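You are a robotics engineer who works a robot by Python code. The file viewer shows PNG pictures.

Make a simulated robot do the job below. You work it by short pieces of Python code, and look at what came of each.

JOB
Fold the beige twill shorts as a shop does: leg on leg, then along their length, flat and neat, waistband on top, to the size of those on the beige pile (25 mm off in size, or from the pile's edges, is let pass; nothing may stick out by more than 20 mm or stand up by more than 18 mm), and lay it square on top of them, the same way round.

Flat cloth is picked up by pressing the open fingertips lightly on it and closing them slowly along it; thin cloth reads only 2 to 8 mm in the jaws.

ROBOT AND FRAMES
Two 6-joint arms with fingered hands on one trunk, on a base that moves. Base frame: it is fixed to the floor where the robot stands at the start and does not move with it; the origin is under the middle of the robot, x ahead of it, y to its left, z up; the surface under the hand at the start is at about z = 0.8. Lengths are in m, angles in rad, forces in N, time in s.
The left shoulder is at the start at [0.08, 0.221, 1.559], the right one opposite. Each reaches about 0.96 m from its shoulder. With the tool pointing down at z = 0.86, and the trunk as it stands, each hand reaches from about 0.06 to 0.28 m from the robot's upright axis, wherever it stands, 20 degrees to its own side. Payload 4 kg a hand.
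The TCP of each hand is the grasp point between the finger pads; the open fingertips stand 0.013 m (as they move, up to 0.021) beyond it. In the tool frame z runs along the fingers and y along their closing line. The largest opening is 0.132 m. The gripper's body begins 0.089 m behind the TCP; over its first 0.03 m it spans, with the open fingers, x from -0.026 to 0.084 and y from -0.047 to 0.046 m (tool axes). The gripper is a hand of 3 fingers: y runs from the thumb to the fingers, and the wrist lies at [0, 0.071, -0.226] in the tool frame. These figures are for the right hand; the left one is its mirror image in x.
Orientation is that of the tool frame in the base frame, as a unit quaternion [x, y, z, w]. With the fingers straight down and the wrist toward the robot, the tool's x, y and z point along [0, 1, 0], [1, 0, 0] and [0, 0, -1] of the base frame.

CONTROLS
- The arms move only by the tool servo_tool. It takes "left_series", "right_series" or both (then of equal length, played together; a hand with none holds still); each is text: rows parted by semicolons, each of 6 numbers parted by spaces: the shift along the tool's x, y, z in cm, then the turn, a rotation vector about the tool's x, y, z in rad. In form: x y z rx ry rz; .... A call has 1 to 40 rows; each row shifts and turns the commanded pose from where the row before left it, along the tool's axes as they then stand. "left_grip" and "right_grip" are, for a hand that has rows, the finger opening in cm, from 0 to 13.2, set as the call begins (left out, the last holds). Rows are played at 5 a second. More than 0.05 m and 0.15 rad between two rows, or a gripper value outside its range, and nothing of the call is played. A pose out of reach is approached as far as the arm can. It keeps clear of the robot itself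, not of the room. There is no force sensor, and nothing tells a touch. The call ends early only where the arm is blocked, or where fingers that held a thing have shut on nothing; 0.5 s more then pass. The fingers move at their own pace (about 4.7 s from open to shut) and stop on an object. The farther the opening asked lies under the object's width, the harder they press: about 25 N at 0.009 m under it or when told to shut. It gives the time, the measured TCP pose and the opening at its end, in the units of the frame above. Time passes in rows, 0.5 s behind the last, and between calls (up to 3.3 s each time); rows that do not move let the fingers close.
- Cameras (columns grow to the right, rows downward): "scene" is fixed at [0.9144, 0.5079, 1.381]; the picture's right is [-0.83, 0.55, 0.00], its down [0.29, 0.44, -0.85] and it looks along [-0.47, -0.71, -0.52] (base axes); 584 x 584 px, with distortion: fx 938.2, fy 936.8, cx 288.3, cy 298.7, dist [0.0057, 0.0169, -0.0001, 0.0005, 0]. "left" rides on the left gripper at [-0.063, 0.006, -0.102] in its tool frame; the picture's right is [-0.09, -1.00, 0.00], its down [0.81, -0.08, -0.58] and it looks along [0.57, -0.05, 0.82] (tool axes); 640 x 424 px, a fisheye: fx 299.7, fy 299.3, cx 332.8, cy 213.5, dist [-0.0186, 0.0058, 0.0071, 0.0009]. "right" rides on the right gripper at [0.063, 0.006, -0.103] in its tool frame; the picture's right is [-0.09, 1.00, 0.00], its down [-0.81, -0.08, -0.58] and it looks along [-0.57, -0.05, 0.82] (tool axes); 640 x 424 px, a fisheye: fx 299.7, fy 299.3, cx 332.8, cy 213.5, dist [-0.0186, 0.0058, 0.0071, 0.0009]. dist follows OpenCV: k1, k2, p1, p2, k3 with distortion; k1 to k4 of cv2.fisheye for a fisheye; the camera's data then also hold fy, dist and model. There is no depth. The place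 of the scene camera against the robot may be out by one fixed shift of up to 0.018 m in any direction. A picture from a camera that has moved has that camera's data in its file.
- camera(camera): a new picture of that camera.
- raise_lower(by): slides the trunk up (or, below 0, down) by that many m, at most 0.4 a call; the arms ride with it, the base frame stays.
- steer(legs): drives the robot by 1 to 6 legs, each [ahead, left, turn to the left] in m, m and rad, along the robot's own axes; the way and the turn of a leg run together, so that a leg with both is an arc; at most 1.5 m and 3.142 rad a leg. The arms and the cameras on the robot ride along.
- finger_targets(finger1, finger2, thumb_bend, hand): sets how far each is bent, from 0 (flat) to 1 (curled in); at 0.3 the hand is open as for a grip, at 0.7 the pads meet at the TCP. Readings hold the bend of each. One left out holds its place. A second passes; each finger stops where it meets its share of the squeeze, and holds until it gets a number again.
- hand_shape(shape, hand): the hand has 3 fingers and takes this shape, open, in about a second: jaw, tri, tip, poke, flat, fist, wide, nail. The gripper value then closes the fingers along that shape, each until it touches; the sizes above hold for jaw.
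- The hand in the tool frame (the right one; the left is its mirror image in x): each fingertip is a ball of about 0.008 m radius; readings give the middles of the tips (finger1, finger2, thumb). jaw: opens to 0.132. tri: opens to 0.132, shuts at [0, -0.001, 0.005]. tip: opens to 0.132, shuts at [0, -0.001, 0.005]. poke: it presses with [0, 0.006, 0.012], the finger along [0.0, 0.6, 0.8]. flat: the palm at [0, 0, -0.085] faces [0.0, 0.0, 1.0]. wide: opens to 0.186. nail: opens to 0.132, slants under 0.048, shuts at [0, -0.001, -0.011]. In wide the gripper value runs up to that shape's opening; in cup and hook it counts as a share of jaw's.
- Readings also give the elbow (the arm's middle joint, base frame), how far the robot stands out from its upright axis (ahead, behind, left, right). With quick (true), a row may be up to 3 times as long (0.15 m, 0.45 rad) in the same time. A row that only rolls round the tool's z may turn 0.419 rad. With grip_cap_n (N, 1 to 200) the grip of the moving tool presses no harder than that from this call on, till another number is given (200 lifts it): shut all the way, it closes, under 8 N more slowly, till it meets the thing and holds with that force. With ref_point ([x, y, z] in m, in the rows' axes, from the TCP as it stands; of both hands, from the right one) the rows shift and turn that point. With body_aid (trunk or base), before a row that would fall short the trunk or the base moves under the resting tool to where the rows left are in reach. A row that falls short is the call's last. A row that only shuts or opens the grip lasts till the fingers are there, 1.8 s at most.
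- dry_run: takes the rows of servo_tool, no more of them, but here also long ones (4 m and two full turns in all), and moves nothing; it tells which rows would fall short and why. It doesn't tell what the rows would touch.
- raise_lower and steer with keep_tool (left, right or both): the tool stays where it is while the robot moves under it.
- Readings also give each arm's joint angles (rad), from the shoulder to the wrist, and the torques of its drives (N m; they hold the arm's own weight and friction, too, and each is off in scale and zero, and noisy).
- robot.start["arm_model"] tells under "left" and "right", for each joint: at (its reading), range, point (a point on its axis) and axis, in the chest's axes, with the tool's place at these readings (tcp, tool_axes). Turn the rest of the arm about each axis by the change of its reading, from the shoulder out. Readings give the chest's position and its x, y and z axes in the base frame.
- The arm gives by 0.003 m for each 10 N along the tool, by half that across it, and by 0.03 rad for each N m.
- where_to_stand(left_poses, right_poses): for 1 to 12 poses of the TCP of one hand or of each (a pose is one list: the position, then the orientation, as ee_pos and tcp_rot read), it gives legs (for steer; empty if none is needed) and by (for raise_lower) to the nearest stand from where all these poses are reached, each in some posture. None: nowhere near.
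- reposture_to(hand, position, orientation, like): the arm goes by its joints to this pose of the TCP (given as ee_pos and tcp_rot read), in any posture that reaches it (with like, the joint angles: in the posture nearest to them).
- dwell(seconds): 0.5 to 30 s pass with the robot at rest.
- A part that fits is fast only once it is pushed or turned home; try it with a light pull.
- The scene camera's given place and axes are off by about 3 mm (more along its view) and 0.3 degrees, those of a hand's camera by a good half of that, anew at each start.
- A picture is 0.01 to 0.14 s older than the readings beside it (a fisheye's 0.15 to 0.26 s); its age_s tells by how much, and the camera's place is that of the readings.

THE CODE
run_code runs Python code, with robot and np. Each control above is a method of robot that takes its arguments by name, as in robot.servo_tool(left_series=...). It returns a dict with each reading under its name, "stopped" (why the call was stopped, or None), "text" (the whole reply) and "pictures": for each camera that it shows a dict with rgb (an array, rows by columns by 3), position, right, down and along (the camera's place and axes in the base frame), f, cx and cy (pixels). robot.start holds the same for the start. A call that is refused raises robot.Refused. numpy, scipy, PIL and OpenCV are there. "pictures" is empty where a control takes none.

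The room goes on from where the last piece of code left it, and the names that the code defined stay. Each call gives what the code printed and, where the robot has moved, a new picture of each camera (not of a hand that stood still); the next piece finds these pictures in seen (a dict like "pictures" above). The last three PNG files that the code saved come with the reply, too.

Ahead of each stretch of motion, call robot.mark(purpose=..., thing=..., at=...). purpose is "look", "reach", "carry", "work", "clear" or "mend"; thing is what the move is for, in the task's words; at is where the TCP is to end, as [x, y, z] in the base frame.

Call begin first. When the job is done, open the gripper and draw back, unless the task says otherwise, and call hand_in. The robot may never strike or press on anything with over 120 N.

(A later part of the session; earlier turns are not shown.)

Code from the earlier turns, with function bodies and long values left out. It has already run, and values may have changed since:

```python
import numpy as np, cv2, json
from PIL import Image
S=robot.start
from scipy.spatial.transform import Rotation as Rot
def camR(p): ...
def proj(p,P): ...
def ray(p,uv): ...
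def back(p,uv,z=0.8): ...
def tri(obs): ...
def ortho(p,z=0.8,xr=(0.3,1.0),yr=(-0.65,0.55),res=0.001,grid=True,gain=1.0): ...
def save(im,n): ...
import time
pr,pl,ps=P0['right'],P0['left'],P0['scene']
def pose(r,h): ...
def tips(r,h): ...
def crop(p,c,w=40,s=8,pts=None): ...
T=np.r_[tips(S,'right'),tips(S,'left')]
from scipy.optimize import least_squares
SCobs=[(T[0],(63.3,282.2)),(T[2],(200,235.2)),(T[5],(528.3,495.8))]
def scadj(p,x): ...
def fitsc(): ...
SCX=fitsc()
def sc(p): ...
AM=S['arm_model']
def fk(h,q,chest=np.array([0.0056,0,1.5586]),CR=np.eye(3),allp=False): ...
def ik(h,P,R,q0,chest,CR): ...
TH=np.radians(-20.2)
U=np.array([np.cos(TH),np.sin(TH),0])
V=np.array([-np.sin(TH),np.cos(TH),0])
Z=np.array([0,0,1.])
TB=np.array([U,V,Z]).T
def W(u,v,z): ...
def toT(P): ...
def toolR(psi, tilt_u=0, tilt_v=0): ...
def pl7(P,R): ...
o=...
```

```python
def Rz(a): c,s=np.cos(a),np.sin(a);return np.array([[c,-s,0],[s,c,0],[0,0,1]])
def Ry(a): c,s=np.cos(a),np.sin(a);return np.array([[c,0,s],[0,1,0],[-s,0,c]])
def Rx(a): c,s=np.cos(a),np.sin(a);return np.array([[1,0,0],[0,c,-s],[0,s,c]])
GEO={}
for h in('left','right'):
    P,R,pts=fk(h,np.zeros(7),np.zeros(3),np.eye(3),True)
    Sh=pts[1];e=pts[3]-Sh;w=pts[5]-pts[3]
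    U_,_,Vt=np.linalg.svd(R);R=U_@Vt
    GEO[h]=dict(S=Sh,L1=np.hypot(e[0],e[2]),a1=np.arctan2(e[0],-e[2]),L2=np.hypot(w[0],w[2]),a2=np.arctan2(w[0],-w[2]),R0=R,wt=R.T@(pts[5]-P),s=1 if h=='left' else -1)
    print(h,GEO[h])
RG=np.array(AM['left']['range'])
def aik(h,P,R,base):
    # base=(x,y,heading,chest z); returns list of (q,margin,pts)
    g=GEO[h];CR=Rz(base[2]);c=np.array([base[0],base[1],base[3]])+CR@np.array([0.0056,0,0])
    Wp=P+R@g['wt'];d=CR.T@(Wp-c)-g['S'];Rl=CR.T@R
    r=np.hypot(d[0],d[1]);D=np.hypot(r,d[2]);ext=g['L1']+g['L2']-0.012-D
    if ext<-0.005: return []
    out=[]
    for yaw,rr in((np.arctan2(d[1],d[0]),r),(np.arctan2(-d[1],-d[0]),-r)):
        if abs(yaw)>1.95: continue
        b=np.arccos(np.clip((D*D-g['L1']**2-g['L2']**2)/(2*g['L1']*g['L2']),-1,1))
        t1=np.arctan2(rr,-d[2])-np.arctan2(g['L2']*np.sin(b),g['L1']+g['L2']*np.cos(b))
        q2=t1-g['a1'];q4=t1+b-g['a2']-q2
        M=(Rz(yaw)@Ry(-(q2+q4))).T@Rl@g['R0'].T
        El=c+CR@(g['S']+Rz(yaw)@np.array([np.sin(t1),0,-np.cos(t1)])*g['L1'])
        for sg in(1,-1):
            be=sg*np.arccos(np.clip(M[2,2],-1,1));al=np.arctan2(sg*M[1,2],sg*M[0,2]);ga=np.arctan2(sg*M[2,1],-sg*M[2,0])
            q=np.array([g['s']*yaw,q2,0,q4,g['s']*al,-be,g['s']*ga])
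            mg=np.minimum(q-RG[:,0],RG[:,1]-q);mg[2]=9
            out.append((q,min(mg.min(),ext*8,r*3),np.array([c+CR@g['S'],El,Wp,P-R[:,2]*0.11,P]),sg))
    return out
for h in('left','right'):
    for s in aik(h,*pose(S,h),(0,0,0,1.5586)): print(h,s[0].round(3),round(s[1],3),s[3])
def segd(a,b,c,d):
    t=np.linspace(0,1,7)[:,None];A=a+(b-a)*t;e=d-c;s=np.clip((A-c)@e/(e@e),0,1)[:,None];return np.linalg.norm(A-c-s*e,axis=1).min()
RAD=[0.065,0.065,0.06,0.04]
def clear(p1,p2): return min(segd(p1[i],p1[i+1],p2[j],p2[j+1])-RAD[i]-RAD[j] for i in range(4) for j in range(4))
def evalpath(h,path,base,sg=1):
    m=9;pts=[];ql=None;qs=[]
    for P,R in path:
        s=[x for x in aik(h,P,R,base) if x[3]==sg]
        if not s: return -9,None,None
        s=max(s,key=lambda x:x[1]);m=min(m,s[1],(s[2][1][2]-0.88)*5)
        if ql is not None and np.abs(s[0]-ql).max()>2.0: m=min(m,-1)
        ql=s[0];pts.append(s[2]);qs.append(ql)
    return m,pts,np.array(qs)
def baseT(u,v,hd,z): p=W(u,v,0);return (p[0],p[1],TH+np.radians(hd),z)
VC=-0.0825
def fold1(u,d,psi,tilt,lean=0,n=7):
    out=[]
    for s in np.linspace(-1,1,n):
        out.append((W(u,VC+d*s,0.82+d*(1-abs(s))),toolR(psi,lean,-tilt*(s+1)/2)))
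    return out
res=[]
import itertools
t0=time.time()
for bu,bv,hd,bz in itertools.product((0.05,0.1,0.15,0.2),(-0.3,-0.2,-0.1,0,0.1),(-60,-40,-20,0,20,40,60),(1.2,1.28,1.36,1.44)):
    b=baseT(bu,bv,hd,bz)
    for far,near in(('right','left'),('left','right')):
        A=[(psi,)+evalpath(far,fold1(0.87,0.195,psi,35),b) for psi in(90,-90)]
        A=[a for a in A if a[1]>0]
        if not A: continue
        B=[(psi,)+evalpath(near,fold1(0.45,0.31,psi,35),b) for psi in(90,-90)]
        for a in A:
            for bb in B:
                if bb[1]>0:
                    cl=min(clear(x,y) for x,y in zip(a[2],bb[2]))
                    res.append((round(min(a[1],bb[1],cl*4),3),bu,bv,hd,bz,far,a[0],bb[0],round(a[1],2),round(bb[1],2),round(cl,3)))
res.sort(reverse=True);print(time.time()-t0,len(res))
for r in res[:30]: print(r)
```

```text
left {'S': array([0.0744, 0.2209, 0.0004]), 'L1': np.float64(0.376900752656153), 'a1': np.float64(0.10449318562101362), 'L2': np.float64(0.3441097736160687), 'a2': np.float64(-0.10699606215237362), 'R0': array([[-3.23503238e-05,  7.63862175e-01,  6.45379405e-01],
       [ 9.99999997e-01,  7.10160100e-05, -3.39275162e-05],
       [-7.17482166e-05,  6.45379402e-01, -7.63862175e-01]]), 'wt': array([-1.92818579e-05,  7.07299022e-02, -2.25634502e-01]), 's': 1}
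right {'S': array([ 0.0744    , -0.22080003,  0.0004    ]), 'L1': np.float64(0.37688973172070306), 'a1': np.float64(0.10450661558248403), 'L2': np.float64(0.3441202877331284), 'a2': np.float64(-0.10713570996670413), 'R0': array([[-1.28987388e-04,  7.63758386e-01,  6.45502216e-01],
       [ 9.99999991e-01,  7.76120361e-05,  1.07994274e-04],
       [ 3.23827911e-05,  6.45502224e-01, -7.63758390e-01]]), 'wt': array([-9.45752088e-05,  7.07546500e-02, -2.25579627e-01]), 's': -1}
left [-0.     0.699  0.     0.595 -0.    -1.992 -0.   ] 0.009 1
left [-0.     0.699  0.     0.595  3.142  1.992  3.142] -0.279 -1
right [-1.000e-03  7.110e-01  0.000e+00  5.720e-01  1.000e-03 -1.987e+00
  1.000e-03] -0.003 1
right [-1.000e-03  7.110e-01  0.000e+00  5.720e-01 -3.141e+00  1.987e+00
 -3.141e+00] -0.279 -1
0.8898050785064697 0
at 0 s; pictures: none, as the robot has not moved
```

```python
np.set_printoptions(suppress=True,linewidth=160)
for b in (baseT(0.2,0,20,1.3),):
  for h,u,d in(('right',0.87,0.195),('left',0.45,0.31)):
    for psi in(90,-90):
        print(h,psi)
        for P,R in fold1(u,d,psi,35):
            s=[x for x in aik(h,P,R,b) if x[3]==1]
            print('  ',toT(P).round(2),[(x[0].round(2).tolist(),round(x[1],2),toT(x[2][1]).round(2).tolist()) for x in s])
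```

```text
right 90
   [ 0.87 -0.28  0.82] [([0.4, 0.41, 0.0, 1.49, -0.72, -1.78, -1.82], np.float64(0.22), [0.53, -0.19, 0.97])]
   [ 0.87 -0.21  0.88] [([0.23, 0.46, 0.0, 1.58, -0.89, -1.97, -1.85], np.float64(0.04), [0.55, -0.16, 0.98])]
   [ 0.87 -0.15  0.95] [([0.07, 0.56, 0.0, 1.58, -1.08, -2.11, -1.91], np.float64(-0.1), [0.57, -0.12, 1.0])]
   [ 0.87 -0.08  1.01] [([-0.07, 0.7, 0.0, 1.5, -1.28, -2.21, -1.98], np.float64(-0.2), [0.6, -0.07, 1.04])]
   [ 0.87 -0.02  0.95] [([-0.2, 0.71, 0.0, 1.22, -1.25, -2.21, -1.69], np.float64(-0.2), [0.59, -0.04, 1.04])]
   [0.87 0.05 0.88] [([-0.31, 0.88, 0.0, 0.67, -1.11, -2.17, -1.28], np.float64(-0.16), [0.6, 0.01, 1.09])]
   [0.87 0.11 0.82] []
right -90
   [ 0.87 -0.28  0.82] [([0.66, 0.48, 0.0, 1.38, 0.74, -1.99, 1.52], np.float64(0.02), [0.55, -0.24, 0.99])]
   [ 0.87 -0.21  0.88] [([0.5, 0.48, 0.0, 1.59, 0.68, -2.06, 1.75], np.float64(-0.05), [0.56, -0.21, 0.99])]
   [ 0.87 -0.15  0.95] [([0.33, 0.55, 0.0, 1.7, 0.6, -2.14, 1.95], np.float64(-0.14), [0.58, -0.18, 1.0])]
   [ 0.87 -0.08  1.01] [([0.16, 0.67, 0.0, 1.7, 0.5, -2.23, 2.1], np.float64(-0.22), [0.61, -0.13, 1.03])]
   [ 0.87 -0.02  0.95] [([0.0, 0.62, 0.0, 1.56, 0.31, -2.06, 2.08], np.float64(-0.05), [0.59, -0.1, 1.02])]
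   [0.87 0.05 0.88] [([-0.14, 0.64, 0.0, 1.31, 0.18, -1.85, 2.12], np.float64(0.15), [0.58, -0.06, 1.02])]
   [0.87 0.11 0.82] [([-0.26, 0.77, 0.0, 0.86, 0.07, -1.58, 2.19], np.float64(0.2), [0.59, -0.01, 1.06])]
left 90
   [ 0.45 -0.39  0.82] [([-1.5, 0.68, 0.0, 1.03, 0.31, -1.08, 2.66], np.float64(0.34), [0.31, -0.01, 1.03]), ([1.64, -1.67, 0.0, 1.03, -1.51, -0.27, 1.17], np.float64(-0.52), [0.35, -0.11, 1.3])]
   [ 0.45 -0.29  0.92] [([-1.39, 0.44, 0.0, 1.73, 0.37, -1.45, 2.71], np.float64(0.29), [0.3, 0.07, 0.98]), ([1.75, -2.08, 0.0, 1.73, -0.81, -0.52, 0.35], np.float64(-0.93), [0.37, -0.06, 1.45])]
   [ 0.45 -0.19  1.03] [([-1.23, 0.38, 0.0, 2.18, 0.53, -1.75, 2.78], np.float64(0.22), [0.31, 0.1, 0.97]), ([1.91, -2.42, 0.0, 2.18, -0.85, -0.73, 0.23], np.float64(-1.27), [0.37, 0.02, 1.56])]
   [ 0.45 -0.08  1.13] [([-0.98, 0.51, 0.0, 2.47, 0.87, -2.03, 2.99], np.float64(-0.03), [0.38, 0.11, 0.99])]
   [0.45 0.02 1.03] [([-0.58, 0.04, 0.0, 2.58, 1.14, -1.86, 2.61], np.float64(-0.01), [0.25, 0.22, 0.93])]
   [0.45 0.12 0.92] [([-0.11, -0.23, 0.0, 2.39, 1.39, -1.96, 2.08], np.float64(0.05), [0.15, 0.22, 0.93])]
   [0.45 0.23 0.82] [([0.27, -0.19, 0.0, 1.99, 1.41, -2.22, 1.65], np.float64(-0.22), [0.17, 0.22, 0.92])]
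left -90
   [ 0.45 -0.39  0.82] []
   [ 0.45 -0.29  0.92] [([-1.51, 0.78, 0.0, 1.17, -0.37, -2.47, -0.65], np.float64(-0.47), [0.32, -0.03, 1.06]), ([1.63, -1.9, 0.0, 1.17, 2.9, -1.3, -0.28], np.float64(-0.75), [0.35, -0.1, 1.38])]
   [ 0.45 -0.19  1.03] [([-1.41, 0.65, 0.0, 1.78, -0.74, -2.79, -1.17], np.float64(-0.78), [0.33, 0.01, 1.03]), ([1.73, -2.34, 0.0, 1.78, 2.86, -1.02, -0.31], np.float64(-1.19), [0.35, -0.02, 1.53])]
   [ 0.45 -0.08  1.13] [([-1.25, 0.73, 0.0, 2.15, -1.77, -2.9, -2.41], np.float64(-0.89), [0.37, 0.02, 1.05]), ([1.89, -2.74, 0.0, 2.15, 2.84, -0.93, -0.45], np.float64(-1.59), [0.31, 0.09, 1.63])]
   [0.45 0.02 1.03] [([-1.0, 0.32, 0.0, 2.45, -0.89, -2.84, -1.77], np.float64(-0.83), [0.32, 0.14, 0.96])]
   [0.45 0.12 0.92] [([-0.59, -0.1, 0.0, 2.51, -0.29, -2.44, -1.55], np.float64(-0.43), [0.2, 0.23, 0.92])]
   [0.45 0.23 0.82] [([-0.1, -0.28, 0.0, 2.3, -0.1, -2.0, -1.86], np.float64(0.01), [0.14, 0.22, 0.93])]
at 0 s; pictures: none, as the robot has not moved
```

```python
from functools import lru_cache
@lru_cache(None)
def toolR2(psi,lean,tilt):
    # psi yaw in table frame; lean: about closing axis, fingers toward +u ; tilt: about u, fingers toward +v
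    a=np.radians(psi);y=np.array([np.cos(a),np.sin(a),0]);z=np.array([0,0,-1.]);x=np.cross(y,z)
    return TB@Rx(np.radians(tilt))@Ry(-np.radians(lean))@np.array([x,y,z]).T
def best_wp(h,P,opts,b,mmin=0.1):
    for cost,a in opts:
        for s in aik(h,P,toolR2(*a),b):
            if s[3]==1 and s[1]>mmin and s[2][1][2]>0.89: return cost,a,s
    return None
def mkopts(psi,tilt,leans,dps,dts,wl,wp,wt):
    return sorted([(wl*l*l+wp*p*p+wt*t*t,(psi+p,l,tilt+t)) for l in leans for p in dps for t in dts])
def plan1(h,u,d,psi,b):
    out=[]
    for s in (-1,1,0,-.5,.5):
        P=W(u,VC+d*s,0.82+0.95*d*(1-abs(s)))
        if s==-1: o=mkopts(psi,0,(0,5,10,15),(0,10,-10,20,-20),(0,),1/25,1/100,0)
        elif s==1: o=mkopts(psi,-40,(0,10,20,30),(0,15,-15),(0,15,30),1/100,1/150,1/100)
        else: o=mkopts(psi,{0:0,-.5:15,.5:-20}[s],(0,15,30,45),(0,),(0,20,-20),1/400,0,1/400)
        r=best_wp(h,P,o,b)
        if r is None: return None
        out.append((s,)+r)
    return sorted(out,key=lambda x:x[0])
res=[];t0=time.time()
for bu,bv,hd,bz in itertools.product((0.05,0.1,0.15,0.2,0.25),(-0.3,-0.2,-0.1,0,0.1),(-60,-40,-20,0,20,40,60),(1.28,1.36,1.44,1.52)):
    b=baseT(bu,bv,hd,bz)
    for far,near in(('right','left'),('left','right')):
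        A=[plan1(far,0.87,0.195,psi,b) for psi in(90,-90)];A=[a for a in A if a]
        if not A: continue
        B=[plan1(near,0.45,0.31,psi,b) for psi in(90,-90)];B=[a for a in B if a]
        for a in A:
            for bb in B:
                cl=min(clear(x[3][2],y[3][2]) for x,y in zip(a,bb))
                if cl>0.0: res.append((round(sum(x[1] for x in a+bb),1),bu,bv,hd,bz,far,round(cl,3),[x[2] for x in a],[x[2] for x in bb]))
res.sort();print(time.time()-t0,len(res))
for r in res[:25]: print(r)
```

```text
2.8397605419158936 0
at 0 s; pictures: none, as the robot has not moved
```

```python
R1={}
for bu,bv,hd,bz in itertools.product((0.05,0.1,0.15,0.2,0.25),(-0.3,-0.2,-0.1,0,0.1),(-60,-40,-20,0,20,40,60),(1.28,1.36,1.44,1.52)):
    b=baseT(bu,bv,hd,bz)
    for h in('left','right'):
        for nm,u,d in(('far',0.87,0.195),('near',0.45,0.31)):
            for psi in (90,-90):
                a=plan1(h,u,d,psi,b)
                if a: R1.setdefault((h,nm,psi),{})[(bu,bv,hd,bz)]=a
for k,v in R1.items():
    print(k,len(v))
    for bb,a in sorted(v.items(),key=lambda t:sum(x[1] for x in t[1]))[:4]: print('   ',bb,round(sum(x[1] for x in a),1),[x[2] for x in a])
res=[]
for far,near in(('right','left'),('left','right')):
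  for p1 in(90,-90):
    for p2 in(90,-90):
        for bb in set(R1.get((far,'far',p1),{}))&set(R1.get((near,'near',p2),{})):
            a=R1[far,'far',p1][bb];c=R1[near,'near',p2][bb]
            res.append(([round(clear(x[3][2],y[3][2]),3) for x,y in zip(a,c)],round(sum(x[1] for x in a+c),1),bb,far,p1,p2))
res.sort(key=lambda r:-min(r[0]));print(len(res))
for r in res[:20]: print(r)
```

```text
('left', 'far', -90) 142
    (0.15, -0.1, -60, 1.44) 1.1 [(-90, 0, 0), (-90, 15, 15), (-90, 15, 0), (-90, 0, -20), (-90, 0, -40)]
    (0.2, -0.2, -40, 1.44) 1.1 [(-90, 0, 0), (-90, 15, 15), (-90, 15, 0), (-90, 0, -20), (-90, 0, -40)]
    (0.25, -0.3, -40, 1.44) 1.1 [(-90, 0, 0), (-90, 15, 15), (-90, 15, 0), (-90, 0, -20), (-90, 0, -40)]
    (0.25, -0.1, -60, 1.52) 1.1 [(-90, 0, 0), (-90, 15, 15), (-90, 15, 0), (-90, 0, -20), (-90, 0, -40)]
('left', 'far', 90) 182
    (0.15, 0, -40, 1.36) 0.0 [(90, 0, 0), (90, 0, 15), (90, 0, 0), (90, 0, -20), (90, 0, -40)]
    (0.15, 0.1, -60, 1.36) 0.0 [(90, 0, 0), (90, 0, 15), (90, 0, 0), (90, 0, -20), (90, 0, -40)]
    (0.2, 0.1, -60, 1.44) 0.0 [(90, 0, 0), (90, 0, 15), (90, 0, 0), (90, 0, -20), (90, 0, -40)]
    (0.25, 0, -20, 1.36) 0.0 [(90, 0, 0), (90, 0, 15), (90, 0, 0), (90, 0, -20), (90, 0, -40)]
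('left', 'near', 90) 86
    (0.05, 0.1, -60, 1.52) 2.1 [(90, 0, 0), (90, 0, 15), (90, 15, 20), (90, 15, -20), (90, 0, -40)]
    (0.2, 0, -20, 1.52) 3.6 [(90, 5, 0), (90, 0, -5), (90, 15, 20), (90, 0, -20), (90, 0, -40)]
    (0.05, -0.1, 40, 1.28) 4.6 [(90, 0, 0), (90, 0, 15), (90, 15, -20), (90, 15, -20), (105, 10, -40)]
    (0.2, 0, 40, 1.36) 5.5 [(100, 5, 0), (90, 0, 15), (90, 0, -20), (90, 0, -20), (105, 10, -40)]
('left', 'near', -90) 22
    (0.2, -0.3, 40, 1.52) 6.5 [(-90, 0, 0), (-90, 30, -5), (-90, 30, 0), (-90, 0, -20), (-90, 10, -40)]
    (0.05, -0.3, 0, 1.52) 7.5 [(-90, 0, 0), (-90, 30, -5), (-90, 30, 20), (-90, 0, -20), (-90, 10, -40)]
    (0.15, -0.3, 60, 1.44) 7.8 [(-90, 0, 0), (-90, 30, 15), (-90, 30, 0), (-90, 0, -20), (-90, 10, -25)]
    (0.05, -0.3, 20, 1.44) 8.3 [(-90, 0, 0), (-90, 45, 15), (-90, 30, 20), (-90, 0, -20), (-90, 0, -40)]
('right', 'far', -90) 190
    (0.25, -0.2, 60, 1.44) 1.0 [(-90, 0, 0), (-90, 0, 15), (-90, 0, 0), (-90, 0, -20), (-90, 10, -40)]
    (0.25, -0.1, 40, 1.44) 1.0 [(-90, 0, 0), (-90, 0, 15), (-90, 0, 0), (-90, 0, -20), (-90, 10, -40)]
    (0.25, -0.1, 60, 1.52) 1.0 [(-90, 0, 0), (-90, 0, 15), (-90, 0, 0), (-90, 0, -20), (-90, 10, -40)]
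    (0.25, 0, 40, 1.52) 1.0 [(-90, 0, 0), (-90, 0, 15), (-90, 0, 0), (-90, 0, -20), (-90, 10, -40)]
('right', 'near', -90) 61
    (0.1, 0.1, -20, 1.52) 6.4 [(-90, 0, 0), (-90, 15, -5), (-90, 15, 20), (-90, 0, -20), (-90, 10, -25)]
    (0.1, 0.1, -40, 1.44) 6.8 [(-90, 0, 0), (-90, 30, 15), (-90, 30, 0), (-90, 0, -20), (-90, 0, -25)]
    (0.15, 0.1, -20, 1.52) 7.1 [(-90, 0, 0), (-90, 15, -5), (-90, 30, 20), (-90, 0, -20), (-90, 0, -25)]
    (0.2, 0.1, -40, 1.52) 7.1 [(-90, 0, 0), (-90, 15, -5), (-90, 30, 20), (-90, 0, -20), (-90, 0, -25)]
('right', 'far', 90) 122
    (0.2, 0.1, 60, 1.44) 1.0 [(90, 0, 0), (90, 0, 15), (90, 0, 0), (90, 0, -20), (90, 10, -40)]
    (0.25, 0.1, 60, 1.44) 1.5 [(90, 0, 0), (90, 0, 15), (90, 0, 0), (90, 0, -20), (105, 0, -40)]
    (0.05, 0.1, 60, 1.28) 1.6 [(90, 0, 0), (90, 0, 15), (90, 15, 0), (90, 0, -20), (90, 10, -40)]
    (0.15, 0.1, 60, 1.36) 2.1 [(90, 0, 0), (90, 0, 15), (90, 15, 0), (90, 0, -20), (105, 0, -40)]
('right', 'near', 90) 5
    (0.05, 0.1, -60, 1.28) 19.6 [(90, 0, 0), (90, 15, -5), (90, 30, -20), (90, 30, -40), (105, 10, -10)]
    (0.05, 0.1, -40, 1.36) 23.4 [(90, 0, 0), (90, 15, 15), (90, 30, -20), (90, 45, -20), (105, 20, -10)]
    (0.15, 0.1, -40, 1.44) 24.2 [(90, 0, 0), (90, 15, 15), (90, 45, -20), (90, 45, 0), (105, 10, -10)]
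    (0.1, 0.1, -40, 1.36) 28.2 [(90, 0, 0), (90, 15, -5), (90, 45, -20), (90, 45, -40), (105, 20, -10)]
97
([np.float64(-0.006), np.float64(0.034), np.float64(0.012), np.float64(0.207), np.float64(0.306)], 23.9, (0.15, -0.3, 60, 1.36), 'right', -90, -90)
([np.float64(0.002), np.float64(-0.013), np.float64(-0.007), np.float64(0.187), np.float64(0.25)], 24.8, (0.1, -0.3, 60, 1.36), 'right', -90, -90)
([np.float64(0.295), np.float64(0.197), np.float64(0.093), np.float64(-0.013), np.float64(0.011)], 15.4, (0.15, 0.1, -60, 1.36), 'left', 90, -90)
([np.float64(-0.003), np.float64(-0.012), np.float64(-0.028), np.float64(0.101), np.float64(0.25)], 38.9, (0.05, -0.2, 40, 1.28), 'right', -90, -90)
([np.float64(-0.004), np.float64(-0.029), np.float64(-0.008), np.float64(0.125), np.float64(0.301)], 27.6, (0.1, -0.3, 60, 1.28), 'right', -90, -90)
([np.float64(0.309), np.float64(0.237), np.float64(0.12), np.float64(-0.037), np.float64(0.049)], 17.5, (0.25, 0.1, -60, 1.52), 'left', 90, -90)
([np.float64(0.287), np.float64(0.174), np.float64(0.075), np.float64(-0.038), np.float64(-0.006)], 19.1, (0.1, 0.1, -60, 1.28), 'left', 90, -90)
([np.float64(0.262), np.float64(0.18), np.float64(0.071), np.float64(-0.041), np.float64(-0.008)], 16.1, (0.05, 0.1, -60, 1.28), 'left', 90, -90)
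([np.float64(-0.042), np.float64(-0.037), np.float64(0.108), np.float64(0.205), np.float64(0.307)], 30.8, (0.2, -0.2, 40, 1.44), 'right', -90, 90)
([np.float64(-0.045), np.float64(-0.021), np.float64(0.129), np.float64(0.243), np.float64(0.311)], 37.1, (0.2, -0.3, 60, 1.44), 'right', -90, 90)
([np.float64(0.172), np.float64(0.076), np.float64(-0.048), np.float64(-0.042), np.float64(-0.025)], 24.6, (0.05, 0.1, -60, 1.28), 'left', 90, 90)
([np.float64(0.306), np.float64(0.196), np.float64(0.097), np.float64(-0.05), np.float64(0.061)], 15.8, (0.25, 0, -40, 1.52), 'left', 90, -90)
([np.float64(0.03), np.float64(-0.053), np.float64(0.071), np.float64(0.182), np.float64(0.277)], 17.9, (0.25, -0.2, 60, 1.52), 'right', -90, 90)
([np.float64(0.283), np.float64(0.161), np.float64(0.055), np.float64(-0.053), np.float64(-0.047)], 22.9, (0.1, 0, -40, 1.28), 'left', 90, -90)
([np.float64(0.306), np.float64(0.203), np.float64(0.106), np.float64(-0.054), np.float64(0.022)], 8.8, (0.2, 0.1, -60, 1.44), 'left', 90, -90)
([np.float64(0.277), np.float64(0.199), np.float64(0.081), np.float64(-0.055), np.float64(0.021)], 13.9, (0.1, 0.1, -60, 1.36), 'left', 90, -90)
([np.float64(-0.056), np.float64(-0.037), np.float64(0.083), np.float64(0.206), np.float64(0.271)], 31.8, (0.1, -0.2, 40, 1.36), 'right', -90, 90)
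([np.float64(0.246), np.float64(0.176), np.float64(0.054), np.float64(-0.056), np.float64(-0.044)], 20.1, (0.05, 0, -40, 1.28), 'left', 90, -90)
([np.float64(0.039), np.float64(-0.058), np.float64(0.048), np.float64(0.17), np.float64(0.309)], 25.1, (0.2, -0.2, 60, 1.52), 'right', -90, 90)
([np.float64(-0.046), np.float64(-0.06), np.float64(0.038), np.float64(0.154), np.float64(0.301)], 16.6, (0.15, -0.2, 60, 1.36), 'right', -90, 90)
at 0 s; pictures: none, as the robot has not moved
```

```python
res=[];t0=time.time()
for bu,bv,hd,bz in itertools.product((0.05,0.1,0.15,0.2),(-0.5,-0.4,-0.3,0.1,0.2,0.3,0.4),(-100,-85,-70,-55,-40,40,55,70,85,100),(1.28,1.36,1.44,1.52)):
    b=baseT(bu,bv,hd,bz)
    far,near=('right','left') if hd>0 else ('left','right')
    A=[plan1(far,0.87,0.195,psi,b) for psi in(90,-90)];A=[a for a in A if a]
    if not A: continue
    B=[plan1(near,0.45,0.31,psi,b) for psi in(90,-90)];B=[a for a in B if a]
    for a in A:
        for bb in B:
            cl=min(clear(x[3][2],y[3][2]) for x,y in zip(a,bb))
            if cl>0.02: res.append((round(sum(x[1] for x in a+bb),1),bu,bv,hd,bz,far,round(float(cl),3),[x[2] for x in a],[x[2] for x in bb]))
res.sort();print(time.time()-t0,len(res))
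for r in res[:25]: print(r)
```

```text
2.087869167327881 0
at 0 s; pictures: none, as the robot has not moved
```

```python
RAD=[0.06,0.05,0.055,0.04]
def sik(h,P,R,base):
    # smooth IK (branch wrist<0), returns q, margins vector, pts
    g=GEO[h];CR=Rz(base[2]);c=np.array([base[0],base[1],base[3]])+CR@np.array([0.0056,0,0])
    Wp=P+R@g['wt'];d=CR.T@(Wp-c)-g['S'];Rl=CR.T@R
    r=np.hypot(d[0],d[1]);D=np.hypot(r,d[2]);ext=g['L1']+g['L2']-0.012-D
    yaw=np.arctan2(d[1],d[0])
    b=np.arccos(np.clip((D*D-g['L1']**2-g['L2']**2)/(2*g['L1']*g['L2']),-1,0.995))
    t1=np.arctan2(r,-d[2])-np.arctan2(g['L2']*np.sin(b),g['L1']+g['L2']*np.cos(b))
    q2=t1-g['a1'];q4=t1+b-g['a2']-q2
    M=(Rz(yaw)@Ry(-(q2+q4))).T@Rl@g['R0'].T
    El=c+CR@(g['S']+Rz(yaw)@np.array([np.sin(t1),0,-np.cos(t1)])*g['L1'])
    be=np.arccos(np.clip(M[2,2],-1,1));al=np.arctan2(M[1,2],M[0,2]);ga=np.arctan2(M[2,1],-M[2,0])
    q=np.array([g['s']*yaw,q2,0,q4,g['s']*al,-be,g['s']*ga])
    mg=np.minimum(q-RG[:,0],RG[:,1]-q);mg[2]=be-0.15
    return q,np.r_[mg,ext*8,(r-0.1)*3,(El[2]-0.87)*5],np.array([c+CR@g['S'],El,Wp,P-R[:,2]*0.11,P])
def tR(psi,lean,tilt):
    a=np.radians(psi);c,s=np.cos(a),np.sin(a)
    return TB@Rx(np.radians(tilt))@Ry(-np.radians(lean))@np.array([[-s,c,0],[c,s,0],[0,0,-1]])
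assert np.allclose(tR(70,10,20),toolR2(70,10,20))
def optim(wps,b0,bounds_u=(0,0.22),fixb=False,mm=0.1,cm=0.05):
    # wps: list of dict h->(P,(psi,lean,tilt),(sig_psi,sig_lean,sig_tilt))
    keys=[(i,h) for i,w in enumerate(wps) for h in w]
    def ev(x):
        bb=b0 if fixb else (x[0]*.1,x[1]*.1,x[2]*20,x[3]*.1);b=baseT(*bb);r=[];k=4;info=[]
        for w in wps:
            pts={};inf={}
            for h,(P,a,sg) in w.items():
                dx=x[k:k+3];k+=3;ang=np.array(a)+dx*np.array(sg)
                q,mg,pt=sik(h,P,tR(*ang),b);pts[h]=pt;r+=list(dx)+list(30*np.minimum(mg-mm,0));inf[h]=(ang.round(0),round(mg.min(),2),q.round(2))
            cl=clear(pts['left'],pts['right']) if len(pts)==2 else 1
            r.append(100*min(cl-cm,0));inf['cl']=round(cl,3);info.append(inf)
        r+=[100*max(bb[0]-bounds_u[1],0),100*max(bb[3]-1.57,0),100*min(bb[3]-1.2,0)]
        return np.array(r),bb,info
    x0=np.r_[b0[0]*10,b0[1]*10,b0[2]/20,b0[3]*10,np.zeros(3*len(keys))]
    s=least_squares(lambda x:ev(x)[0],x0,max_nfev=40);r,bb,info=ev(s.x)
    return r@r,np.round(bb,3),info
def wps1(far,near,p1,p2):
    o=[]
    for s in(-1,-.5,0,.5,1):
        w={}
        for h,u,d,psi in((far,0.87,0.195,p1),(near,0.45,0.31,p2)):
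            P=W(u,VC+d*s,0.82+0.95*d*(1-abs(s)))
            w[h]=(P,(psi,0,{-1:0,-.5:10,0:0,.5:-20,1:-40}[s]),{-1:(12,5,1),1:(12,12,12)}.get(s,(15,22,22)))
        o.append(w)
    return o
res=[];t0=time.time()
for far,near,b0 in(('left','right',(0.15,0.15,-55,1.42)),('right','left',(0.15,-0.25,50,1.42))):
    for p1 in(90,-90):
        for p2 in(90,-90):
            c,bb,info=optim(wps1(far,near,p1,p2),b0);res.append((c,far,p1,p2,bb,info))
res.sort(key=lambda r:r[0]);print(time.time()-t0)
for r in res:
    print(r[:5])
for r in res[:3]:
    print(r[:5])
    for i in r[5]: print('   ',i)
```

```text
18.89073419570923
(np.float64(2.885559528386094), 'left', 90, -90, array([  0.221,   0.056, -49.097,   1.475]))
(np.float64(3.9265279906531187), 'right', -90, 90, array([ 0.221, -0.126, 54.264,  1.496]))
(np.float64(7.535889991799318), 'right', -90, -90, array([ 0.176, -0.255, 61.149,  1.419]))
(np.float64(8.90413378072321), 'left', 90, 90, array([  0.168,   0.177, -66.636,   1.406]))
(np.float64(16.96422946819099), 'left', -90, -90, array([  0.223,  -0.017, -49.248,   1.456]))
(np.float64(20.448996827687797), 'right', 90, 90, array([ 0.223, -0.138, 55.559,  1.49 ]))
(np.float64(29.041776359766832), 'right', 90, -90, array([ 0.171, -0.245, 61.408,  1.415]))
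(np.float64(37.147471266702446), 'left', -90, 90, array([  0.171,   0.068, -60.468,   1.399]))
(np.float64(2.885559528386094), 'left', 90, -90, array([  0.221,   0.056, -49.097,   1.475]))
    {'left': (array([91.,  1., -0.]), np.float64(0.1), array([ 0.17,  0.55,  0.  ,  0.73,  0.67, -0.89,  1.95])), 'right': (array([-92.,   0.,  -0.]), np.float64(0.1), array([-0.11,  0.24,  0.  ,  1.22,  0.55, -1.91,  0.92])), 'cl': np.float64(0.321)}
    {'left': (array([90., -0., 10.]), np.float64(0.61), array([ 0.26,  0.38,  0.  ,  1.32,  0.44, -1.4 ,  2.15])), 'right': (array([-97.,  15.,   1.]), np.float64(0.1), array([-0.32, -0.14,  0.  ,  2.06,  0.84, -1.91,  1.37])), 'cl': np.float64(0.218)}
    {'left': (array([90., -0., -0.]), np.float64(0.31), array([ 0.52,  0.25,  0.  ,  1.75,  0.66, -1.69,  2.1 ])), 'right': (array([-96.,  16.,   6.]), np.float64(0.1), array([-0.76, -0.06,  0.  ,  2.45,  0.9 , -1.91,  2.02])), 'cl': np.float64(0.112)}
    {'left': (array([ 88., -13., -23.]), np.float64(0.2), array([ 0.91,  0.28,  0.  ,  1.29,  1.11, -1.8 ,  1.66])), 'right': (array([-91.,  11., -12.]), np.float64(0.43), array([-1.44, -0.02,  0.  ,  1.99,  0.32, -1.55,  2.14])), 'cl': np.float64(0.049)}
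    {'left': (array([ 90.,   1., -39.]), np.float64(0.1), array([ 1.23,  0.37,  0.  ,  0.73,  1.23, -1.8 ,  1.02])), 'right': (array([-90.,   2., -32.]), np.float64(0.1), array([-1.77,  0.56,  0.  ,  0.73,  0.07, -1.16,  2.45])), 'cl': np.float64(0.084)}
(np.float64(3.9265279906531187), 'right', -90, 90, array([ 0.221, -0.126, 54.264,  1.496]))
    {'right': (array([-90.,  -0.,   0.]), np.float64(0.34), array([ 1.31,  0.22,  0.  ,  1.18,  0.65, -1.67,  1.19])), 'left': (array([90.,  0., -0.]), np.float64(0.1), array([-1.77,  0.51,  0.  ,  0.73,  0.65, -0.8 ,  2.04])), 'cl': np.float64(0.055)}
    {'right': (array([-89., -10.,  12.]), np.float64(0.1), array([ 1.17,  0.26,  0.  ,  1.34,  0.89, -1.91,  1.56])), 'left': (array([92., 16.,  8.]), np.float64(0.19), array([-1.67,  0.06,  0.  ,  1.82,  0.26, -1.29,  2.22])), 'cl': np.float64(0.049)}
    {'right': (array([-90.,  -9.,   3.]), np.float64(0.1), array([ 0.9 ,  0.24,  0.  ,  1.68,  0.82, -1.91,  1.96])), 'left': (array([ 90.,   9., -12.]), np.float64(0.19), array([-1.06,  0.02,  0.  ,  2.27,  0.91, -1.81,  2.09])), 'cl': np.float64(0.048)}
    {'right': (array([-90.,  -0., -20.]), np.float64(0.47), array([ 0.48,  0.25,  0.  ,  1.45,  0.31, -1.53,  2.06])), 'left': (array([ 93.,   6., -18.]), np.float64(0.1), array([-0.55, -0.05,  0.  ,  1.84,  1.06, -1.91,  1.53])), 'cl': np.float64(0.161)}
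    {'right': (array([-92.,   7., -32.]), np.float64(0.1), array([ 0.21,  0.52,  0.  ,  0.73,  0.05, -1.07,  2.25])), 'left': (array([ 98.,   5., -30.]), np.float64(0.09), array([-0.16,  0.39,  0.  ,  0.73,  0.96, -1.92,  0.89])), 'cl': np.float64(0.307)}
(np.float64(7.535889991799318), 'right', -90, -90, array([ 0.176, -0.255, 61.149,  1.419]))
    {'right': (array([-88.,  -1.,  -0.]), np.float64(0.29), array([ 1.19,  0.24,  0.  ,  1.38,  0.7 , -1.72,  1.5 ])), 'left': (array([-87.,  -1.,  -0.]), np.float64(0.08), array([-1.79,  0.63,  0.  ,  0.77, -0.5 , -1.91, -0.85])), 'cl': np.float64(0.048)}
    {'right': (array([-88., -11.,  10.]), np.float64(0.14), array([ 1.06,  0.35,  0.  ,  1.43,  0.93, -1.87,  1.86])), 'left': (array([-98.,  25.,   5.]), np.float64(0.1), array([-1.72,  0.11,  0.  ,  1.89, -1.02, -1.91, -1.34])), 'cl': np.float64(0.049)}
    {'right': (array([-90.,  -1.,   0.]), np.float64(0.18), array([ 0.78,  0.38,  0.  ,  1.73,  0.71, -1.83,  2.15])), 'left': (array([-98.,  27.,   3.]), np.float64(0.1), array([-1.33,  0.14,  0.  ,  2.36, -0.94, -1.91, -1.9 ])), 'cl': np.float64(0.049)}
    {'right': (array([-90.,  -0., -20.]), np.float64(0.43), array([ 0.47,  0.51,  0.  ,  1.27,  0.29, -1.58,  2.2 ])), 'left': (array([-91.,   1., -19.]), np.float64(0.1), array([-0.71,  0.27,  0.  ,  1.82, -0.35, -1.91, -2.07])), 'cl': np.float64(0.18)}
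    {'right': (array([-94.,  13., -24.]), np.float64(0.09), array([ 0.26,  0.66,  0.  ,  0.73,  0.07, -1.02,  2.29])), 'left': (array([-90.,   0., -40.]), np.float64(0.1), array([-0.32,  0.64,  0.  ,  0.73, -0.  , -1.37, -2.31])), 'cl': np.float64(0.289)}
at 0 s; pictures: none, as the robot has not moved
```

```python
def gam(im,g=0.5): return np.clip(255*(im/255.)**g,0,255).astype(np.uint8)
a=np.array(Image.fromarray(gam(pl['rgb'])).crop((520,0,640,140)).resize((600,700),Image.BICUBIC))
b=np.array(Image.fromarray(gam(pr['rgb'])).crop((0,20,120,160)).resize((600,700),Image.BICUBIC))
save(np.hstack([a,b]),'a.png')
def orthoT(p,z=0.803,ur=(0.25,1.0),vr=(-0.55,0.65),res=0.001,grid=0.05,g=1.0,pts=None):
    us=np.arange(ur[1],ur[0],-res);vs=np.arange(vr[1],vr[0],-res)
    A,B=np.meshgrid(us,vs,indexing='ij');uv=proj(p,np.stack([A,B,np.full_like(A,z)],-1)@TB.T).astype(np.float32)
    im=cv2.remap(p['rgb'],uv[...,0],uv[...,1],cv2.INTER_CUBIC)
    if g!=1: im=gam(im,g)
    if grid:
        o=im.copy();gu=np.arange(np.ceil(ur[0]/grid)*grid,ur[1],grid);gv=np.arange(np.ceil(vr[0]/grid)*grid,vr[1],grid)
        for x in gu: r=int(round((ur[1]-x)/res));cv2.line(o,(0,r),(im.shape[1],r),(255,255,0),1)
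        for y in gv: c=int(round((vr[1]-y)/res));cv2.line(o,(c,0),(c,im.shape[0]),(255,255,0),1)
        im=cv2.addWeighted(o,0.25,im,0.75,0)
        for x in gu: r=int(round((ur[1]-x)/res));cv2.putText(im,f'{x:.2f}',(2,r-2),0,0.4,(255,0,0),1)
        for y in gv: c=int(round((vr[1]-y)/res));cv2.putText(im,f'{y:.2f}',(c-15,12),0,0.35,(255,0,0),1)
    if pts is not None:
        for P in pts: cv2.circle(im,(int(round((vr[1]-P[1])/res)),int(round((ur[1]-P[0])/res))),3,(255,0,255),-1)
    return im
save(orthoT(sc(ps),vr=(-0.6,0.4)),'b.png');save(orthoT(pr,vr=(-0.6,0.4)),'c.png')
```

```text
at 0 s; pictures: a.png, b.png, c.png
```

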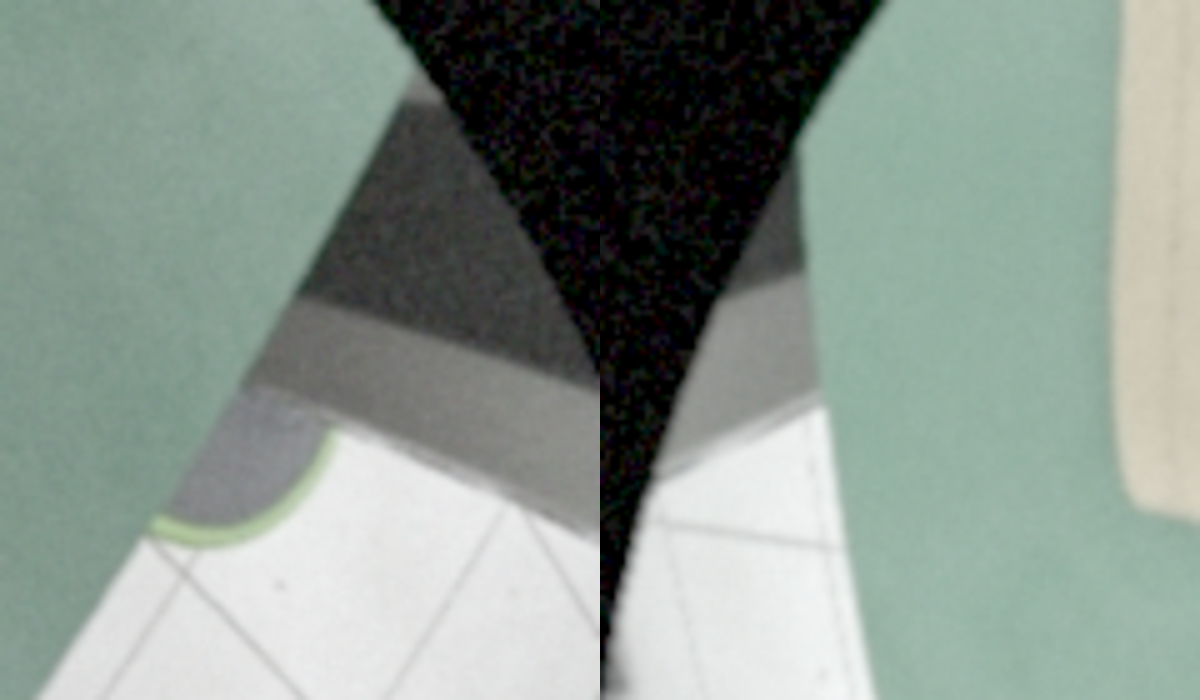

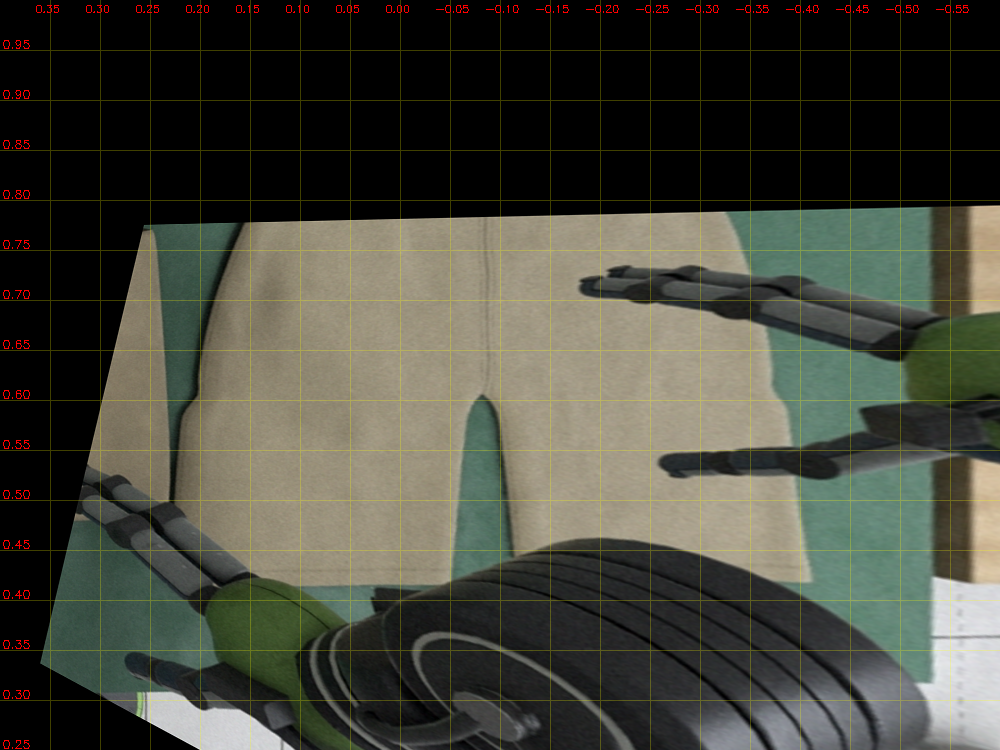

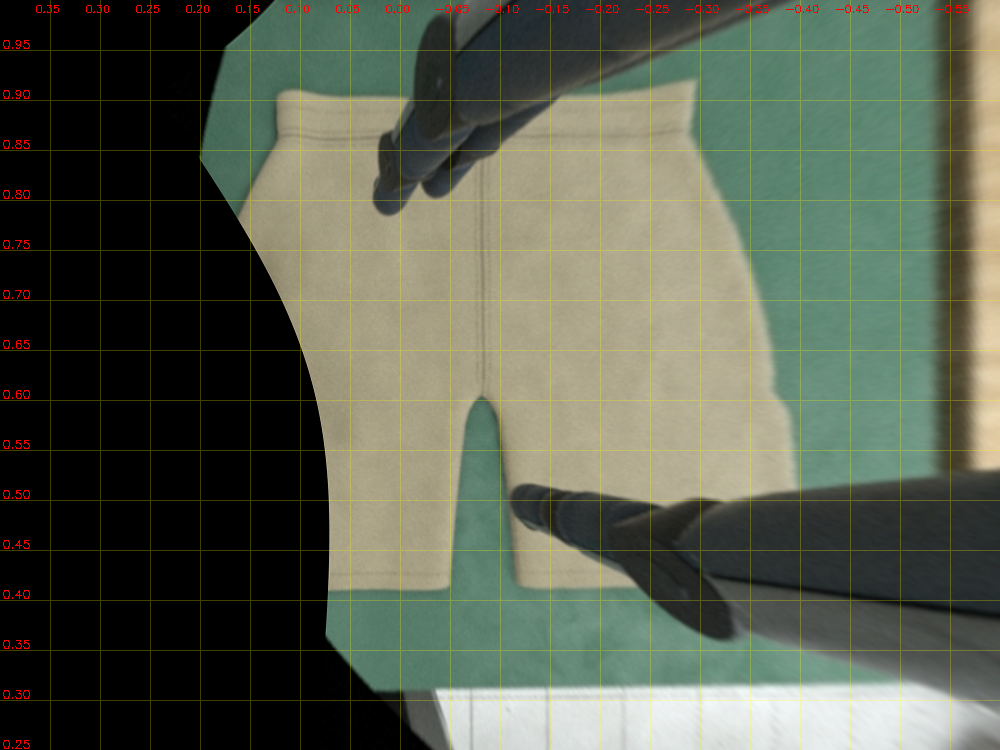

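```python
def sl(p,uv): d=ray(p,uv)[0];return d[1]/d[0]
s1,s2,s3=[sl(pl,uv) for uv in((600,93),(600,66),(603,20))]
cx_,cy_=pl['position'][:2]
xf=cx_-2*cy_/(s2+s3);print(s1,s2,s3,'front x',xf,'stripe',cy_+s2*(xf-cx_),'half width if at front',cy_+s1*(xf-cx_))
s1r,s2r=[sl(pr,uv) for uv in((30,108),(30,77))];print(s1r,s2r,pr['position'][1]+s2r*(xf-cx_),pr['position'][1]+s1r*(xf-cx_))
# refined stand for fold 1
def wps1b():
    o=[]
    for s in(-1,-.5,0,.5,1):
        w={}
        for h,u,d,psi in(('left',0.88,0.185,90),('right',0.45,0.30,-90)):
            P=W(u,VC+d*s,0.82+0.95*d*(1-abs(s)))
            w[h]=(P,(psi,0,{-1:0,-.5:10,0:0,.5:-20,1:-40}[s]),{-1:(8,3,1),1:(12,12,12)}.get(s,(15,22,22)))
        o.append(w)
    return o
for ub in(0.16,0.18,0.2,0.22):
    c,bb,info=optim(wps1b(),(0.2,0.06,-50,1.46),bounds_u=(0,ub),cm=0.06,mm=0.12);print(c,bb)
    for i in info: print('   ',{k:(v if k=='cl' else (v[0].tolist(),float(v[1]))) for k,v in i.items()})
```

```text
0.04152005791764833 0.1441404008606112 0.3335470063555078 front x -0.05968862850307144 stripe 0.06300503039956105 half width if at front 0.13127717761259966
-0.04785703711829376 -0.1494325515032389 -0.05658422275669561 -0.12416125741134976
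4.434348509975667 [  0.161   0.064 -57.089   1.429]
    {'left': ([91.0, 1.0, -0.0], 0.12), 'right': ([-91.0, 0.0, -0.0], 0.12), 'cl': np.float64(0.314)}
    {'left': ([90.0, -0.0, 10.0], 0.52), 'right': ([-99.0, 18.0, 5.0], 0.12), 'cl': np.float64(0.195)}
    {'left': ([90.0, 0.0, -0.0], 0.24), 'right': ([-97.0, 18.0, 12.0], 0.12), 'cl': np.float64(0.09)}
    {'left': ([88.0, -15.0, -24.0], 0.14), 'right': ([-92.0, 15.0, -5.0], 0.43), 'cl': np.float64(0.059)}
    {'left': ([91.0, 3.0, -37.0], 0.12), 'right': ([-91.0, 2.0, -32.0], 0.11), 'cl': np.float64(0.06)}
3.9488327044741163 [  0.181   0.059 -54.884   1.447]
    {'left': ([91.0, 1.0, -0.0], 0.12), 'right': ([-92.0, 0.0, -0.0], 0.12), 'cl': np.float64(0.318)}
    {'left': ([90.0, -0.0, 10.0], 0.55), 'right': ([-98.0, 17.0, 4.0], 0.12), 'cl': np.float64(0.201)}
    {'left': ([90.0, 0.0, 0.0], 0.27), 'right': ([-97.0, 18.0, 9.0], 0.12), 'cl': np.float64(0.097)}
    {'left': ([88.0, -14.0, -24.0], 0.16), 'right': ([-92.0, 15.0, -10.0], 0.45), 'cl': np.float64(0.059)}
    {'left': ([91.0, 3.0, -37.0], 0.12), 'right': ([-90.0, 1.0, -31.0], 0.11), 'cl': np.float64(0.064)}
3.552209627852909 [  0.201   0.052 -52.13    1.463]
    {'left': ([91.0, 0.0, -0.0], 0.12), 'right': ([-92.0, 0.0, -0.0], 0.12), 'cl': np.float64(0.32)}
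    {'left': ([90.0, 0.0, 10.0], 0.58), 'right': ([-97.0, 16.0, 3.0], 0.12), 'cl': np.float64(0.206)}
    {'left': ([90.0, -0.0, 0.0], 0.3), 'right': ([-96.0, 16.0, 7.0], 0.12), 'cl': np.float64(0.102)}
    {'left': ([88.0, -12.0, -23.0], 0.19), 'right': ([-92.0, 14.0, -12.0], 0.42), 'cl': np.float64(0.059)}
    {'left': ([91.0, 3.0, -37.0], 0.12), 'right': ([-90.0, 1.0, -30.0], 0.11), 'cl': np.float64(0.07)}
3.1910091627565076 [  0.221   0.044 -49.17    1.476]
    {'left': ([91.0, 0.0, -0.0], 0.12), 'right': ([-93.0, 0.0, -0.0], 0.11), 'cl': np.float64(0.321)}
    {'left': ([90.0, 0.0, 10.0], 0.61), 'right': ([-96.0, 14.0, 2.0], 0.12), 'cl': np.float64(0.212)}
    {'left': ([90.0, 0.0, 0.0], 0.32), 'right': ([-95.0, 14.0, 5.0], 0.12), 'cl': np.float64(0.106)}
    {'left': ([88.0, -11.0, -23.0], 0.22), 'right': ([-92.0, 13.0, -12.0], 0.4), 'cl': np.float64(0.059)}
    {'left': ([91.0, 2.0, -37.0], 0.12), 'right': ([-90.0, 0.0, -30.0], 0.11), 'cl': np.float64(0.075)}
at 0 s; pictures: none, as the robot has not moved
```

```python
LOG=[];last=S
def show(r,keys=('time','stopped','left_grip_width','right_grip_width','robot x, y, heading','chest position')):
    print({k:r.get(k) for k in keys})
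    for h in('left','right'):
        p,R=pose(r,h);print(' ',h,'T',toT(p).round(4),'y',toT(R[:,1]).round(2),'z',toT(R[:,2]).round(2),'q',np.round(r[h+'_joint angles'],2),'tq',r[h+'_joint torques'])
        print('     tipsT',toT(tips(r,h)).round(4).tolist(),'bend',r[h+'_bend'])
def rec(r):
    global last
    last=r;LOG.append(r);return r
def leg_to(u,v,hd,r=None):
    x,y,th=(r or last)['robot x, y, heading'];p=W(u,v,0);d=Rz(-th)@(p-np.array([x,y,0]));dt=TH+np.radians(hd)-th
    a=Rz(-dt/2)@d/np.sinc(dt/2/np.pi);return [float(a[0]),float(a[1]),float(dt)]
robot.mark(purpose='reach',thing='right edge of the beige twill shorts',at=W(0.885,-0.26,0.82).round(3).tolist())
lg=leg_to(0.18,0.06,-55);print(lg)
r=rec(robot.steer(legs=[lg]));show(r);print(r['text'][:300])
```

```text
[0.16502901294586061, 0.11916241505566082, -1.3134875974997358]
{'time': 3.8, 'stopped': None, 'left_grip_width': 0.132, 'right_grip_width': 0.132, 'robot x, y, heading': [0.1902, -0.0082, -1.319], 'chest position': [0.1904, -0.0135, 1.5586]}
  left T [ 0.7036 -0.31    0.943 ] y [ 0.57 -0.82  0.  ] z [ 0.  0. -1.] q [ 0.    0.67  0.    0.66  0.   -2.02  0.  ] tq [-0.84, 21.4, -1.39, 4.62, -0.08, -0.66, 0.26]
     tipsT [[0.7351, -0.3782, 0.9383], [0.7558, -0.3635, 0.9372], [0.6614, -0.2484, 0.9387]] bend [0.3, 0.3, 0.3]
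  right T [ 0.3412 -0.5616  0.9432] y [ 0.57 -0.82 -0.  ] z [-0.  0. -1.] q [-0.    0.68  0.    0.65  0.   -2.02  0.  ] tq [1.55, 18.11, -0.14, 4.52, -0.04, -0.29, 0.23]
     tipsT [[0.3932, -0.615, 0.938], [0.3737, -0.6293, 0.9378], [0.2991, -0.4993, 0.9392]] bend [0.3, 0.3, 0.3]
time: 3.8
left_ee_pos: [0.5533, -0.5339, 0.943]
left_tcp_rot: [0.992, 0.126, 0.0, 0.0]
left_grip_width: 0.132
left_shape: jaw
left_bend: [0.3, 0.3, 0.3]
left_fingertips: [[-0.0129, 0.074, 0.0047], [0.0125, 0.0737, 0.0058], [0.0003, -0.0747, 0.0043]]
left_joint angles: [0.0, 0.672, 0.0, 0.658, 0.0, -
at 4 s; pictures: scene, right, left
```

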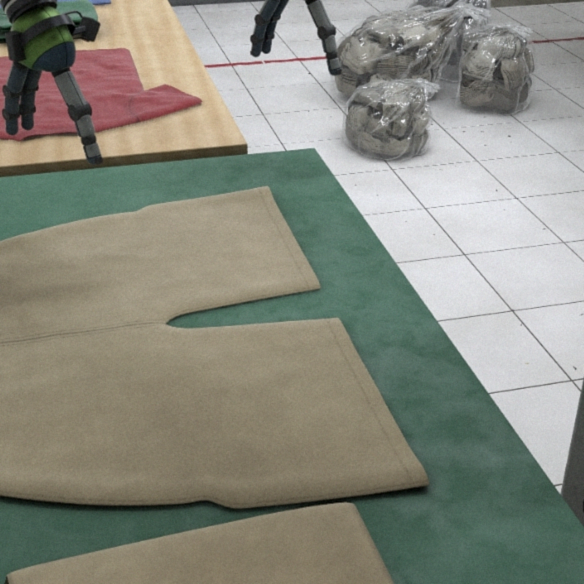

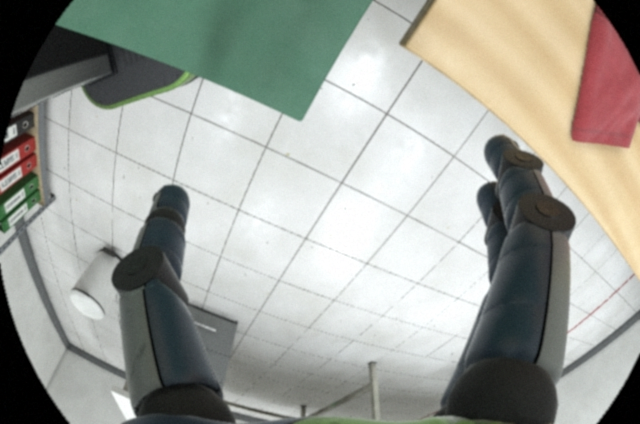

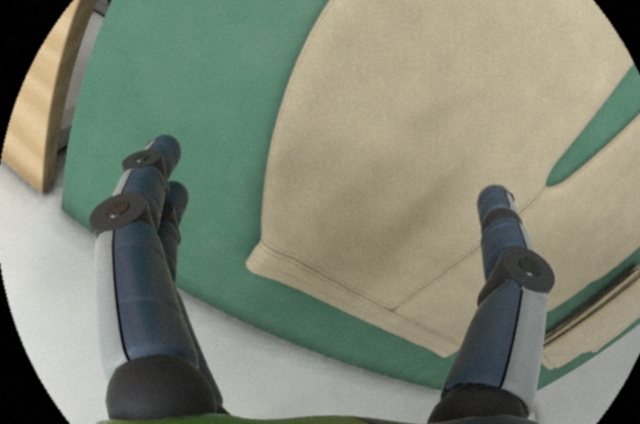

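```python
P1=dict(seen)
save(orthoT(sc(P1['scene']),vr=(-0.6,0.4)),'b.png');save(orthoT(P1['left'],vr=(-0.6,0.6),ur=(0.3,1.05)),'c.png')
save(np.array(Image.fromarray(gam(P1['left']['rgb'],0.8)).crop((220,200,640,424)).resize((1260,672),Image.BICUBIC)),'a.png')
```

```text
at 4 s; pictures: b.png, c.png, a.png
```

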